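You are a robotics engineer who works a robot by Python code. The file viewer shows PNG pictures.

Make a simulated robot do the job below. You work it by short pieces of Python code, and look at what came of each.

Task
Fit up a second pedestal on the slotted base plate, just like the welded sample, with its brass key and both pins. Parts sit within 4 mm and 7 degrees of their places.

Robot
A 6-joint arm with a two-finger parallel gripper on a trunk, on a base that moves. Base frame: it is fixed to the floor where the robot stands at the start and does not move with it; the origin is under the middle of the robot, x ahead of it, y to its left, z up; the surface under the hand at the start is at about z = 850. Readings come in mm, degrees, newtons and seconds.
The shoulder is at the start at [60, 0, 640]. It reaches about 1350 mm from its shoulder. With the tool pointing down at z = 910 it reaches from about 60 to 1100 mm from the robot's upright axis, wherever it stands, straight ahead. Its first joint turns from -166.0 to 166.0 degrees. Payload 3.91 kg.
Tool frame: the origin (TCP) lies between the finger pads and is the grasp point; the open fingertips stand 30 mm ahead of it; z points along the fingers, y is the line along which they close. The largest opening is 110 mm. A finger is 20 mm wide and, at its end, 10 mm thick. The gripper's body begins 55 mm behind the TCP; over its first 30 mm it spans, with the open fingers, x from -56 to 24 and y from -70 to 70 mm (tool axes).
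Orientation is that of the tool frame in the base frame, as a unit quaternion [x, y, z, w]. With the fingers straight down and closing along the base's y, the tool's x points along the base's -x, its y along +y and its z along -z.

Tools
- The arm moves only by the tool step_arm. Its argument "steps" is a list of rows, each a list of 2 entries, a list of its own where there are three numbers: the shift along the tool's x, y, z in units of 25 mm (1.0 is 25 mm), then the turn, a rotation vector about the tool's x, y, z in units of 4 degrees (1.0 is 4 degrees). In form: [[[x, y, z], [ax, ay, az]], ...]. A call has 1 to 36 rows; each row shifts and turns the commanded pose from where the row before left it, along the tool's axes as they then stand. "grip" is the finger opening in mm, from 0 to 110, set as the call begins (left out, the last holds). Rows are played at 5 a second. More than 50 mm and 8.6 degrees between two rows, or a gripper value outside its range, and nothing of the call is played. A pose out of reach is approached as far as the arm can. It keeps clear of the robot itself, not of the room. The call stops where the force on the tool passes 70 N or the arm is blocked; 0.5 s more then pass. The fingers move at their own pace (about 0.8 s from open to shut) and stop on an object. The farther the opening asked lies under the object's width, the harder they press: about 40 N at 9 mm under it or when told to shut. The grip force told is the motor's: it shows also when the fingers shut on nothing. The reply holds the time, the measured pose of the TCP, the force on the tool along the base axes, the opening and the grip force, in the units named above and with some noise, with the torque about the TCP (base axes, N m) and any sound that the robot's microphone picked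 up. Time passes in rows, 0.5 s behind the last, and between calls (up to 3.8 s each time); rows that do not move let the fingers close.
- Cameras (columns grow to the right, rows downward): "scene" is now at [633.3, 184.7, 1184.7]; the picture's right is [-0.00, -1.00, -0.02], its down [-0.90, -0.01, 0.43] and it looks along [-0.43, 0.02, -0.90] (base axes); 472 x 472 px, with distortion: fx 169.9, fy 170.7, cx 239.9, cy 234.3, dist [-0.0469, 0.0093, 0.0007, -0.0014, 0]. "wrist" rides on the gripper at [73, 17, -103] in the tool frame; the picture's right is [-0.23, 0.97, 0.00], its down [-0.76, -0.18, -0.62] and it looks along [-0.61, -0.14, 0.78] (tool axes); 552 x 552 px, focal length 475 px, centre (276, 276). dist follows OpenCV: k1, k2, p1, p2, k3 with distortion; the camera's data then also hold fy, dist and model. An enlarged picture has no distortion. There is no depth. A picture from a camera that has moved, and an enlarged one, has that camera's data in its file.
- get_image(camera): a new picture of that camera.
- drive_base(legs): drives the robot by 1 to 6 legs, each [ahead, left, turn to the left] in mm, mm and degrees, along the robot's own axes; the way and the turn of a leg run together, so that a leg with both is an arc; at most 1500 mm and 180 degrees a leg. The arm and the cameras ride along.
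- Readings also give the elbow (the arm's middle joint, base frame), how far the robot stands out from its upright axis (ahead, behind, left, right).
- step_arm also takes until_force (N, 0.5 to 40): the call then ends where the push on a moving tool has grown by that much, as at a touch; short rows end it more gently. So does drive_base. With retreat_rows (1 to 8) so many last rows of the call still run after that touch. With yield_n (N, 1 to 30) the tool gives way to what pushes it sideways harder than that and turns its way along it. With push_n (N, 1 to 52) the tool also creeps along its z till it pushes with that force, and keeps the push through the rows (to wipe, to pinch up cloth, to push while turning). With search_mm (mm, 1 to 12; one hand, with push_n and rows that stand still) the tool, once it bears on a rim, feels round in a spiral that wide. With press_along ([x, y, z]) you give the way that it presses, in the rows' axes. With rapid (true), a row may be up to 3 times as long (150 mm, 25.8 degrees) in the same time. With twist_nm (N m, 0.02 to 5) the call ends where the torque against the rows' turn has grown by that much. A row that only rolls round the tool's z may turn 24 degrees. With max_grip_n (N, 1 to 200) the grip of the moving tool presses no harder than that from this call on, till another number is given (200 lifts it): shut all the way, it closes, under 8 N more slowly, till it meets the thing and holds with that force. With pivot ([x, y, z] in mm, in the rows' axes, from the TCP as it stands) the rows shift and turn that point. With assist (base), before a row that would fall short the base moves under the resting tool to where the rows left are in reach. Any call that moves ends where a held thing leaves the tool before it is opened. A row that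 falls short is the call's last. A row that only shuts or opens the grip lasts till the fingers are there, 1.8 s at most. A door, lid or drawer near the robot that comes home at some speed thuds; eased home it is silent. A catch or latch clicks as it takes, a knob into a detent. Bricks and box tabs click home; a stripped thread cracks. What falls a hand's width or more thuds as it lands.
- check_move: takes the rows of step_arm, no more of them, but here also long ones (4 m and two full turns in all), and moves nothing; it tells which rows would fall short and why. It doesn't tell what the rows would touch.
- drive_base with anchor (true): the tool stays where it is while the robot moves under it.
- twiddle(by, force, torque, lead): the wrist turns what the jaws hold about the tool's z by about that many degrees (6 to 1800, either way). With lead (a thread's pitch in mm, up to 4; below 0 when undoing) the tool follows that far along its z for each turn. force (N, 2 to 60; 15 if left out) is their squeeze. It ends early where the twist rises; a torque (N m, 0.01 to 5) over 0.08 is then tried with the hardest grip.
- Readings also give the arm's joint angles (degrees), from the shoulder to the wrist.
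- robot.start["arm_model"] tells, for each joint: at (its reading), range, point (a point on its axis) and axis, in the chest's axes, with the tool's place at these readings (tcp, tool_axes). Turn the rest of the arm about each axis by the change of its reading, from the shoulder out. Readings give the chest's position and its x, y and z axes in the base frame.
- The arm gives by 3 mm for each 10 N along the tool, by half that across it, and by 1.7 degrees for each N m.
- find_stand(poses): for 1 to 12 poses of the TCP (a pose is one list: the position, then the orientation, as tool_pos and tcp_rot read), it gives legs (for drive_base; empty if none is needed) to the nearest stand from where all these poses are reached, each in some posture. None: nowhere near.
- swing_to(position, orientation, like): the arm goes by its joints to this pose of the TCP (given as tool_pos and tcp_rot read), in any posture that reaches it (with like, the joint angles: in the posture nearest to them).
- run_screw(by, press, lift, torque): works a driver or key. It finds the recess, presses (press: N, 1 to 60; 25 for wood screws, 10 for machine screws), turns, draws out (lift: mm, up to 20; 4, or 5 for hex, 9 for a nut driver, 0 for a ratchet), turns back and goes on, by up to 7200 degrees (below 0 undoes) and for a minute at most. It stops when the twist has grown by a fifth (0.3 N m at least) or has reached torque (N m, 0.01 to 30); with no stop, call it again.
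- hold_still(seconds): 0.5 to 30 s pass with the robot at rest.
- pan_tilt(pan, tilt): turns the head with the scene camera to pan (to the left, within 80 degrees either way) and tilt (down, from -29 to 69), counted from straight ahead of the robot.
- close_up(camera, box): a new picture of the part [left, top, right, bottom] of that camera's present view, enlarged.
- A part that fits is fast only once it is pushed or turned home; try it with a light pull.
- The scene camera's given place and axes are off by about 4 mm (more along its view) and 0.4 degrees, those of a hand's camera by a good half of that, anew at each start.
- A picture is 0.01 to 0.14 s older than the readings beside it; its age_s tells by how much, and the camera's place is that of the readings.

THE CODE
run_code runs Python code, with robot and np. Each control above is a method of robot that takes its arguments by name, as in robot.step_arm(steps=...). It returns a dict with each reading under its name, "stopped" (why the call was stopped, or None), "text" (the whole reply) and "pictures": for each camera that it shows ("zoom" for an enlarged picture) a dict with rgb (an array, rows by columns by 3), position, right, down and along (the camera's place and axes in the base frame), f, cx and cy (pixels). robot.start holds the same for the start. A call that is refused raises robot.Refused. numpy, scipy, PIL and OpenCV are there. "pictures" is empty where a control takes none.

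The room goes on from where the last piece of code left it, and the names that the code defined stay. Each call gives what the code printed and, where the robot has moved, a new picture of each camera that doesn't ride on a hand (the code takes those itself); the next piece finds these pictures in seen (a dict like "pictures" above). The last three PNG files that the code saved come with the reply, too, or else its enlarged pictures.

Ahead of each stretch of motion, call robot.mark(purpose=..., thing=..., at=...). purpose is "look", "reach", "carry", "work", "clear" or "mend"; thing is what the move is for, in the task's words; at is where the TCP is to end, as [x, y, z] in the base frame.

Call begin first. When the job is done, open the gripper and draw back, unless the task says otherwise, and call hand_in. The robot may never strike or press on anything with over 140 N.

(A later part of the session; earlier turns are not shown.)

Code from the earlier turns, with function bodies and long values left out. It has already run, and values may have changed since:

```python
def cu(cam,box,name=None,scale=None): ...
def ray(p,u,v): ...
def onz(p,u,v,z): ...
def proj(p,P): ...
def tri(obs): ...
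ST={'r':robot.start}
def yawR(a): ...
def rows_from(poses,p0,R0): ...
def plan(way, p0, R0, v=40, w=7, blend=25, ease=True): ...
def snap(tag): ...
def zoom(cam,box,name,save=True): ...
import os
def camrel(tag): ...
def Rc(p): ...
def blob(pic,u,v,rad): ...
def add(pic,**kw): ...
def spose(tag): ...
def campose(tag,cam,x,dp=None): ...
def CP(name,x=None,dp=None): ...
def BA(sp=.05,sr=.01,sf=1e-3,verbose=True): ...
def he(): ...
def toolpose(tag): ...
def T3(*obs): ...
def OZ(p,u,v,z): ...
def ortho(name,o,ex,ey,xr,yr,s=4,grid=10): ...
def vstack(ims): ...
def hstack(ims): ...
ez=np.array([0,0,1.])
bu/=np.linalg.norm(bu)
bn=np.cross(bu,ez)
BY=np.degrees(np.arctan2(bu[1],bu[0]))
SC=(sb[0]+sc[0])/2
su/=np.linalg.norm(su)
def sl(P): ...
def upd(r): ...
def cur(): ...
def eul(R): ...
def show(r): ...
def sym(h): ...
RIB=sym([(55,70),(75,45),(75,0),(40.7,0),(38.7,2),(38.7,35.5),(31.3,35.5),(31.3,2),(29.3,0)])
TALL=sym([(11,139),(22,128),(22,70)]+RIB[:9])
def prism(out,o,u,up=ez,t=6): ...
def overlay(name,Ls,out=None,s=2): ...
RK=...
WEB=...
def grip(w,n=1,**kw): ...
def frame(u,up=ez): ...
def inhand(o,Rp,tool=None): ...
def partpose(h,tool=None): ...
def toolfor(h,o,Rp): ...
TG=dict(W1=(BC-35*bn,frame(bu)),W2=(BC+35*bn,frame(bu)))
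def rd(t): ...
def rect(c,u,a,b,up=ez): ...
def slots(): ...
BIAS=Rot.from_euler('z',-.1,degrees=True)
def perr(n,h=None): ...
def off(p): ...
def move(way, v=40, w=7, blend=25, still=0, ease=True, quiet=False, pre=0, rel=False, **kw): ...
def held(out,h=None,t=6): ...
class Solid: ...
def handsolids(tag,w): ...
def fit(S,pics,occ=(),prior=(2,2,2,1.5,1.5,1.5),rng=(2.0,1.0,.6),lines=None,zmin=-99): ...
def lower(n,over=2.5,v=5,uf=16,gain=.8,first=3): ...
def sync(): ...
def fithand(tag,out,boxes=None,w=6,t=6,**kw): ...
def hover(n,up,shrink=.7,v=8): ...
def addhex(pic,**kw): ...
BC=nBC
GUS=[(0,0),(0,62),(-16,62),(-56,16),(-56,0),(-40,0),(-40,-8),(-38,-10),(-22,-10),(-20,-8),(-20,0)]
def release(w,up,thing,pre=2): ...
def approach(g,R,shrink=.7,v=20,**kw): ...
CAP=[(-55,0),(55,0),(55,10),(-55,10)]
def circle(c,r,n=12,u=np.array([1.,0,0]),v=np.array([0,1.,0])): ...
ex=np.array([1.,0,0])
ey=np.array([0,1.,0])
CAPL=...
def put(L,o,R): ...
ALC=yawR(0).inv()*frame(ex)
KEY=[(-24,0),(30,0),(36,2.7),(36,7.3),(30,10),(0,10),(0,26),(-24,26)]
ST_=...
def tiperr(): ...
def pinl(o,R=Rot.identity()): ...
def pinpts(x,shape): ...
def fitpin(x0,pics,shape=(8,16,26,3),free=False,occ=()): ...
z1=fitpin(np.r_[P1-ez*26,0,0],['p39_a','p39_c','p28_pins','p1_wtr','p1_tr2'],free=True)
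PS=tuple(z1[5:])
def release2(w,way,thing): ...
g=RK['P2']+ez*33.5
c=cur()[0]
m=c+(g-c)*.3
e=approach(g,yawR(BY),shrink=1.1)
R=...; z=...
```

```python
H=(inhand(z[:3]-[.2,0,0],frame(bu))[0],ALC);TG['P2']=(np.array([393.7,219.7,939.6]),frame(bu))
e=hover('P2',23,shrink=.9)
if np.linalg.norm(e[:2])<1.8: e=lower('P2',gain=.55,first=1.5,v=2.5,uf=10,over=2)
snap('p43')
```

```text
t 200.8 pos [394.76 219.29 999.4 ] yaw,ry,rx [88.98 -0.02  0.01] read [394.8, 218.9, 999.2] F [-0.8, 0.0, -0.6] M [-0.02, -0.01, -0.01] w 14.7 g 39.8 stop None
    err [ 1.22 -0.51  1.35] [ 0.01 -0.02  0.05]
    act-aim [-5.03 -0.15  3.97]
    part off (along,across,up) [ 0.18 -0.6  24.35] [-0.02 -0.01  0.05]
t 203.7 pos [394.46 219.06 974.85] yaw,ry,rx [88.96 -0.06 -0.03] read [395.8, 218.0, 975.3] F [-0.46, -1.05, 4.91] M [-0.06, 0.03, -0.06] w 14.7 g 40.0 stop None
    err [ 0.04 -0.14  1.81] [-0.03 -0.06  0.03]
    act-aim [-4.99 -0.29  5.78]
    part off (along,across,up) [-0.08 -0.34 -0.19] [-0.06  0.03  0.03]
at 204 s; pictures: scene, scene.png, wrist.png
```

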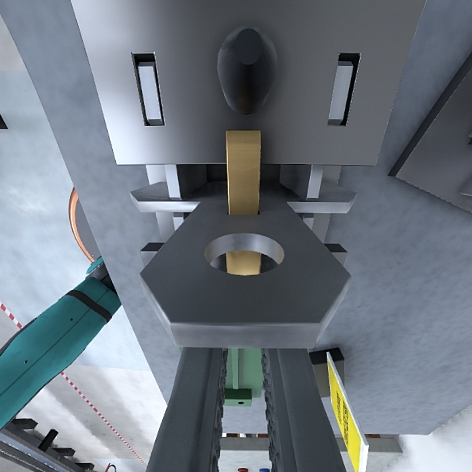

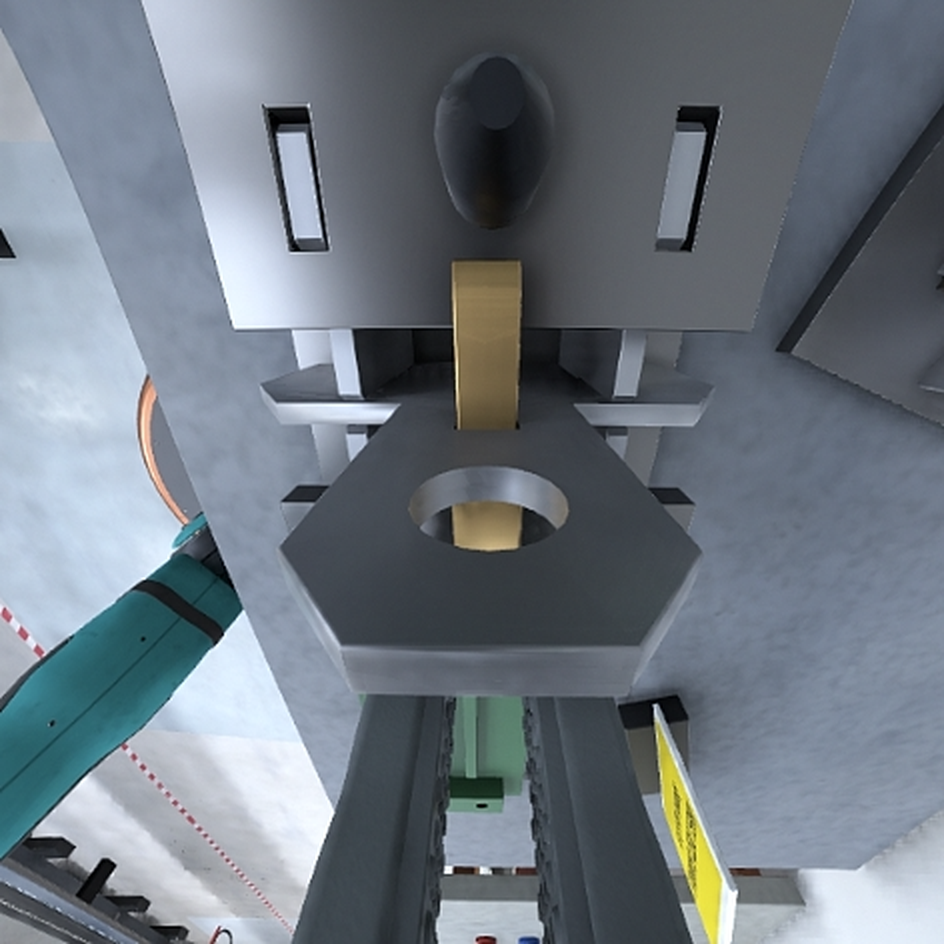

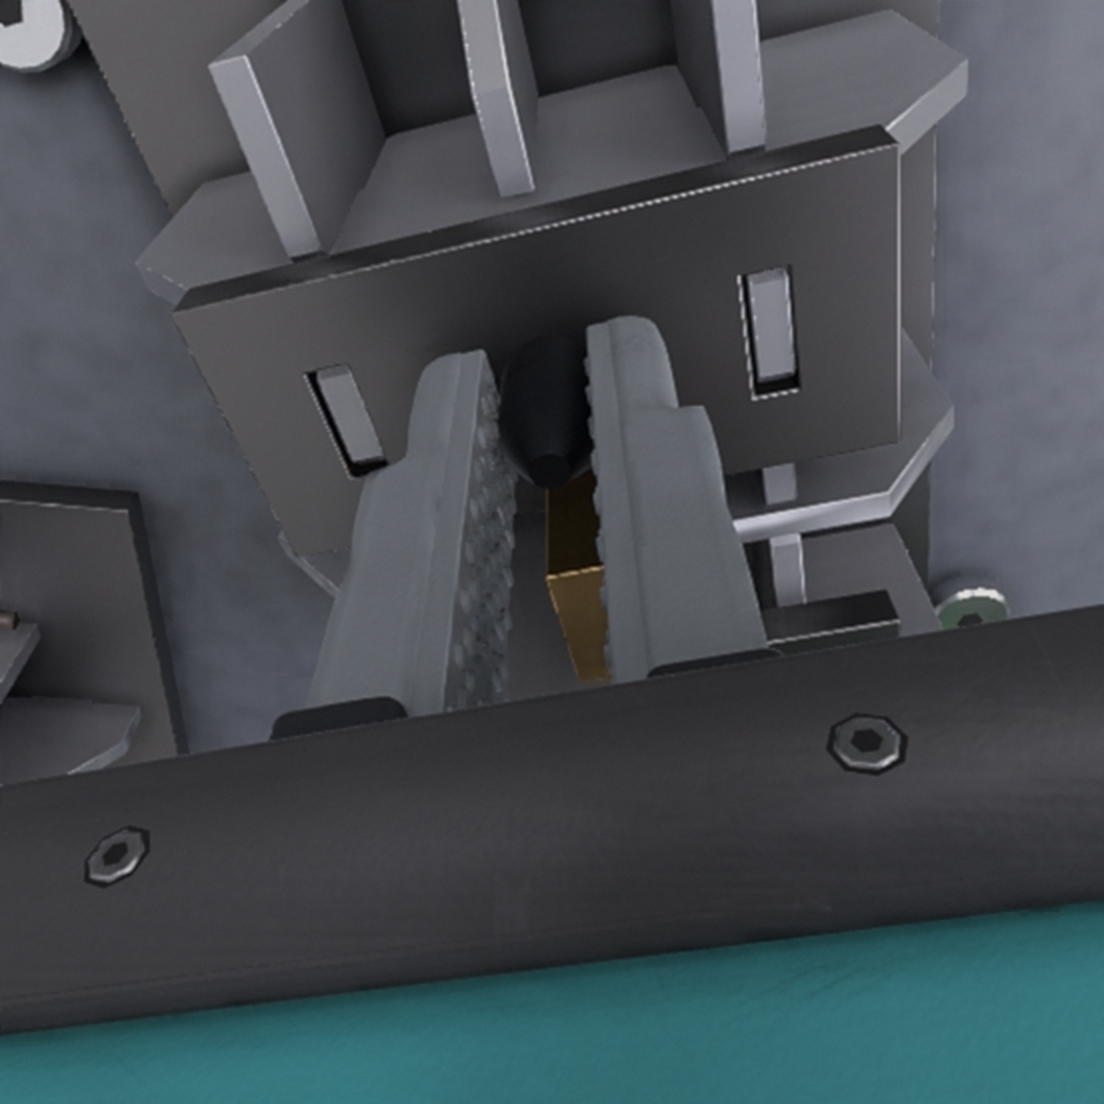

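```python
c=cur()[0]
r=release2(110,[(c+ez*70,R),(np.array([420,235,1130.]),R)],'second pin')
snap('p44');zoom('scene',[130,100,350,320],'p44_a');zoom('wrist',[110,0,480,370],'p44_b')
NOM=dict(W1=(WEB,BC-35*bn,bu,6),W2=(WEB,BC+35*bn,bu,6),R1=(RIB,BC+66*bu,bn,6),R2=(RIB,BC-66*bu,bn,6),T=(TALL,BC,bn,6),G1=(GUS,BC-69.8*bu,bu,6),G2=(GUS,BC+69.8*bu,-bu,6),C1=(CAP,BC+46*bu+70*ez,bn,50),C2=(CAP,BC-46*bu+70*ez,bn,50),K=(KEY,BC-3*bu+80*ez,bu,12))
SN={n:Solid(o,c_,frame(u),t) for n,(o,c_,u,t) in NOM.items()};hs=handsolids('p44',110)
for n in SN:
    print(n,end='');fit(SN[n],['p44_a','p44_b'],hs+[SN[m] for m in SN if m!=n],lines=CAPL if n[0]=='C' else None,zmin=1,rng=(3,1.5,.7))
for sg in(1,-1):
    x=np.r_[BC+sg*46*bu+80*ez,0,0];print(fitpin(x,['p44_a','p44_b'],PS,occ=hs+[SN['T'],SN['K']])[:5]-x)
# the same model laid over the sample, in the first picture
Rs_=frame(su)*frame(bu).inv();L=sum([s_.lines() for s_ in SN.values()],[])+pinl(BC+46*bu+80*ez)+pinl(BC-46*bu+80*ez)
overlay('p0_sm',[[(SC+Rs_.apply(a-BC),SC+Rs_.apply(b-BC)) for a,b in L]])
os.remove('wrist.png');os.remove('scene.png')
```

```text
t 206.3 pos [ 421.05  237.81 1127.84] yaw,ry,rx [88.95  0.09 -0.1 ] read [419.8, 236.6, 1127.9] F [-0.1, -0.9, -0.1] M [-0.02, -0.04, -0.02] w 110.2 g 0.1 stop None
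    err [ 1.05  2.81 -2.16] [-0.1   0.09  0.02]
W1    fit [ 0.33  0.12 -0.47  0.   -0.19 -0.27] sd [0.12 0.22 0.18 0.19 0.13 0.04] n 256 med 0.38
W2    fit [ 0.33 -1.23 -0.82 -0.98  0.04 -0.18] sd [0.2  0.25 0.26 0.21 0.18 0.03] n 250 med 0.37
R1    fit [ 0.32  0.6  -0.6  -0.22  0.05 -0.01] sd [0.1  0.18 0.18 0.22 0.3  0.05] n 163 med 0.48
R2    fit [ 0.01 -0.69 -0.07 -0.77 -0.72  0.14] sd [0.22 0.49 0.51 0.72 0.55 0.15] n 71 med 0.25
T    fit [ 0.02  0.43 -0.88 -0.06 -0.    0.  ] sd [0.06 0.06 0.07 0.03 0.04 0.03] n 608 med 0.41
G1    fit [ 0.38 -0.25 -0.89  0.14 -0.6   0.19] sd [1.29 1.05 2.11 0.74 0.55 0.95] n 60 med 0.24
G2    fit [ 0.19 -1.64 -0.81 -0.88 -0.64 -0.94] sd [0.86 0.99 0.51 0.74 0.77 0.85] n 106 med 0.28
C1    fit [ 0.96  0.85 -1.91  0.23 -0.49 -0.24] sd [0.05 0.09 0.17 0.47 0.26 0.08] n 260 med 0.61
C2    fit [ 0.14  0.48 -1.49  1.07 -0.05  0.03] sd [0.07 0.11 0.19 0.64 0.31 0.1 ] n 226 med 0.84
K    fit [ 0.18 -0.26 -0.8  -1.23  0.06  0.71] sd [0.08 0.1  0.21 0.29 0.17 0.12] n 232 med 0.47
    pin [395.37 312.74 938.41   0.75   1.25   7.99  17.16  26.4    3.07] n 171 med 0.28
[ 0.01  1.57 -1.49  0.75  1.25]
    pin [394.   219.1  937.69  -2.22   0.44   7.99  17.16  26.4    3.07] n 133 med 0.46
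[ 0.35 -0.08 -2.21 -2.22  0.44]
at 206 s; pictures: scene, p44_a.png, p44_b.png, p0_sm.png
```

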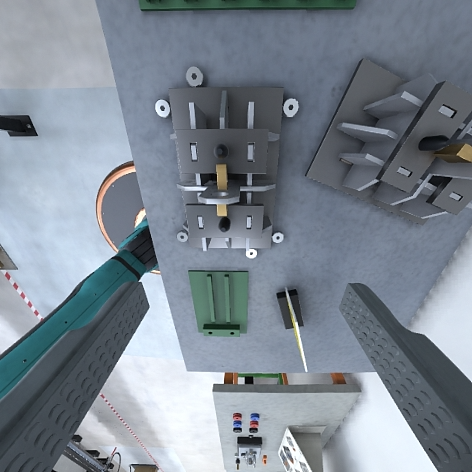

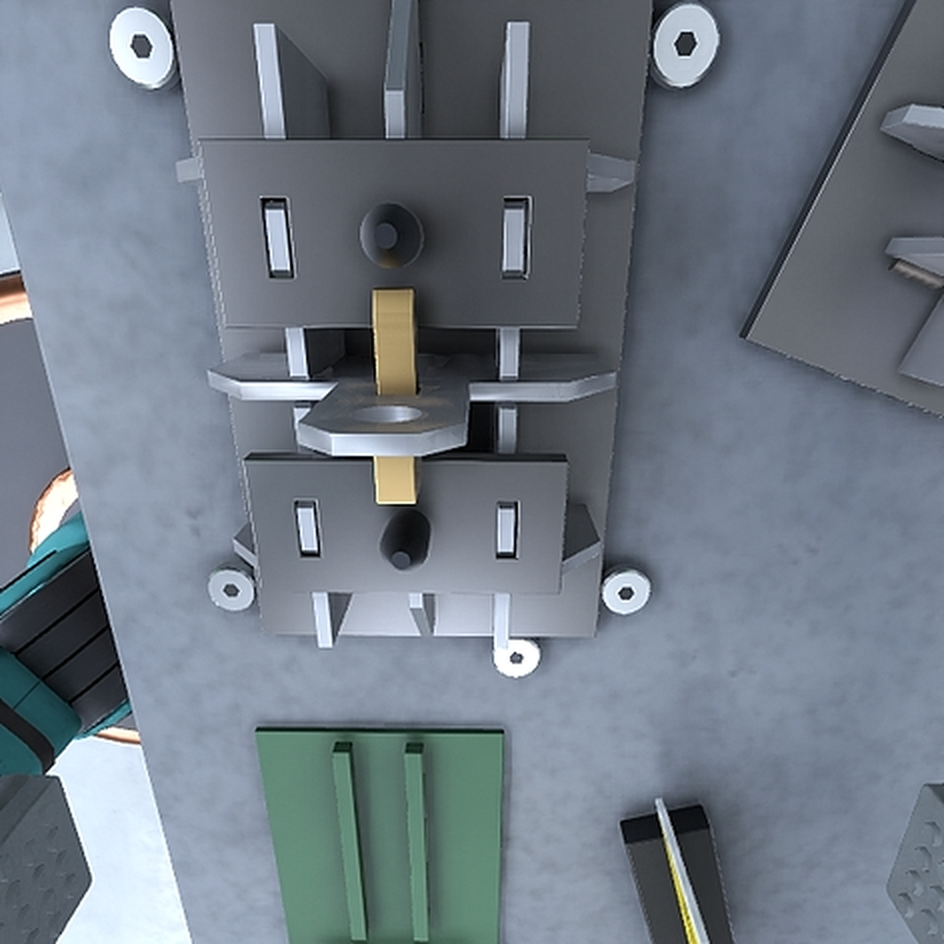

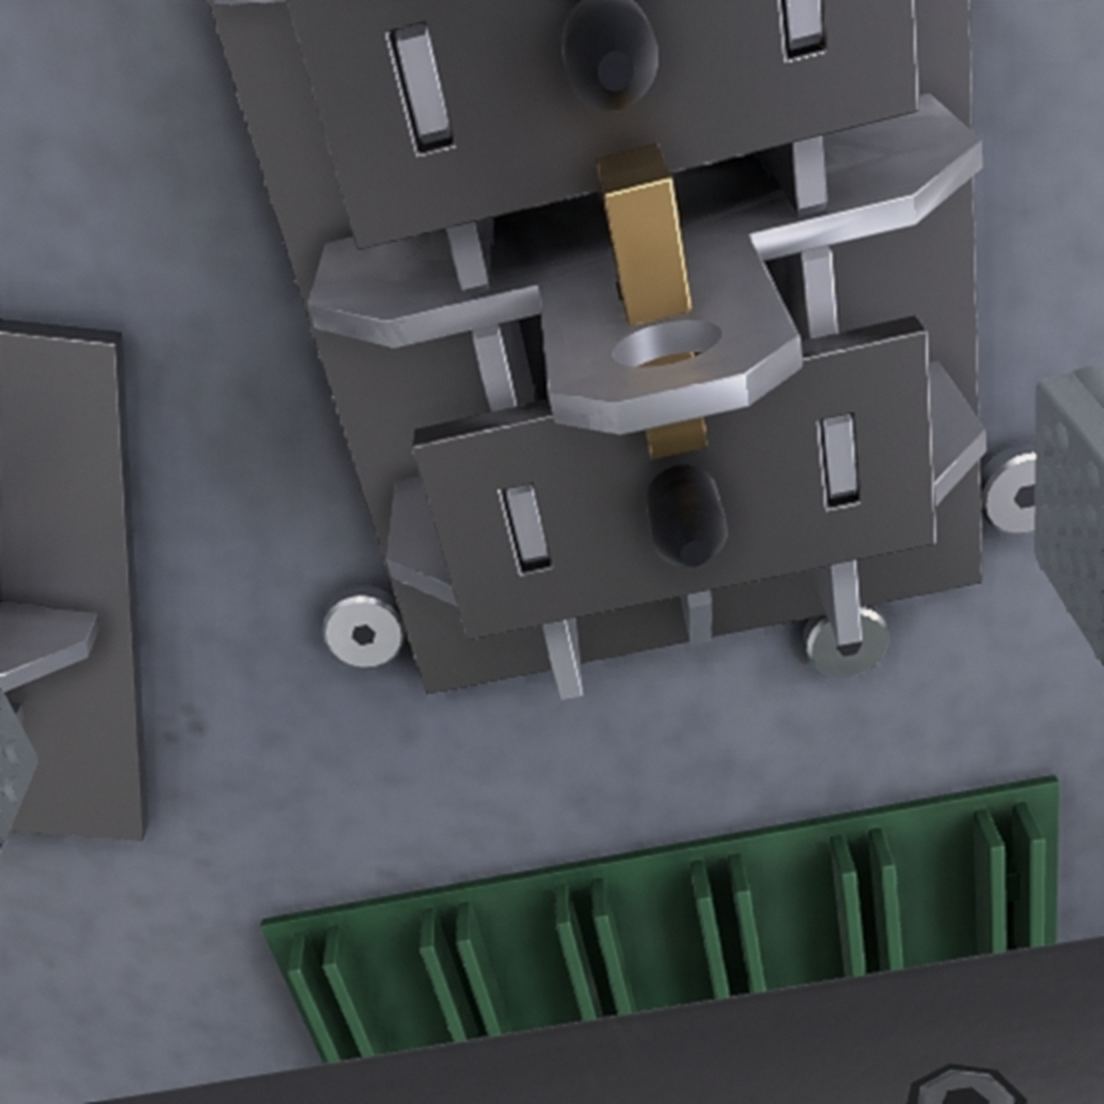

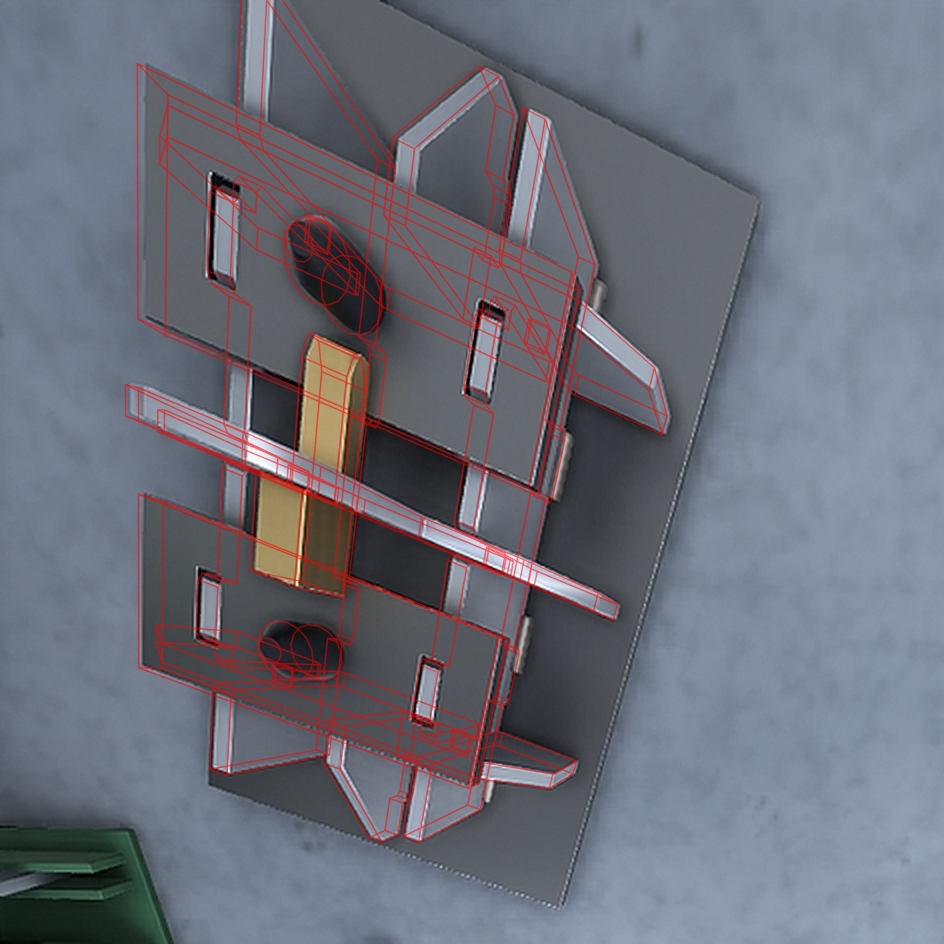

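Request:
hand_in()

```text
Handed in.
```

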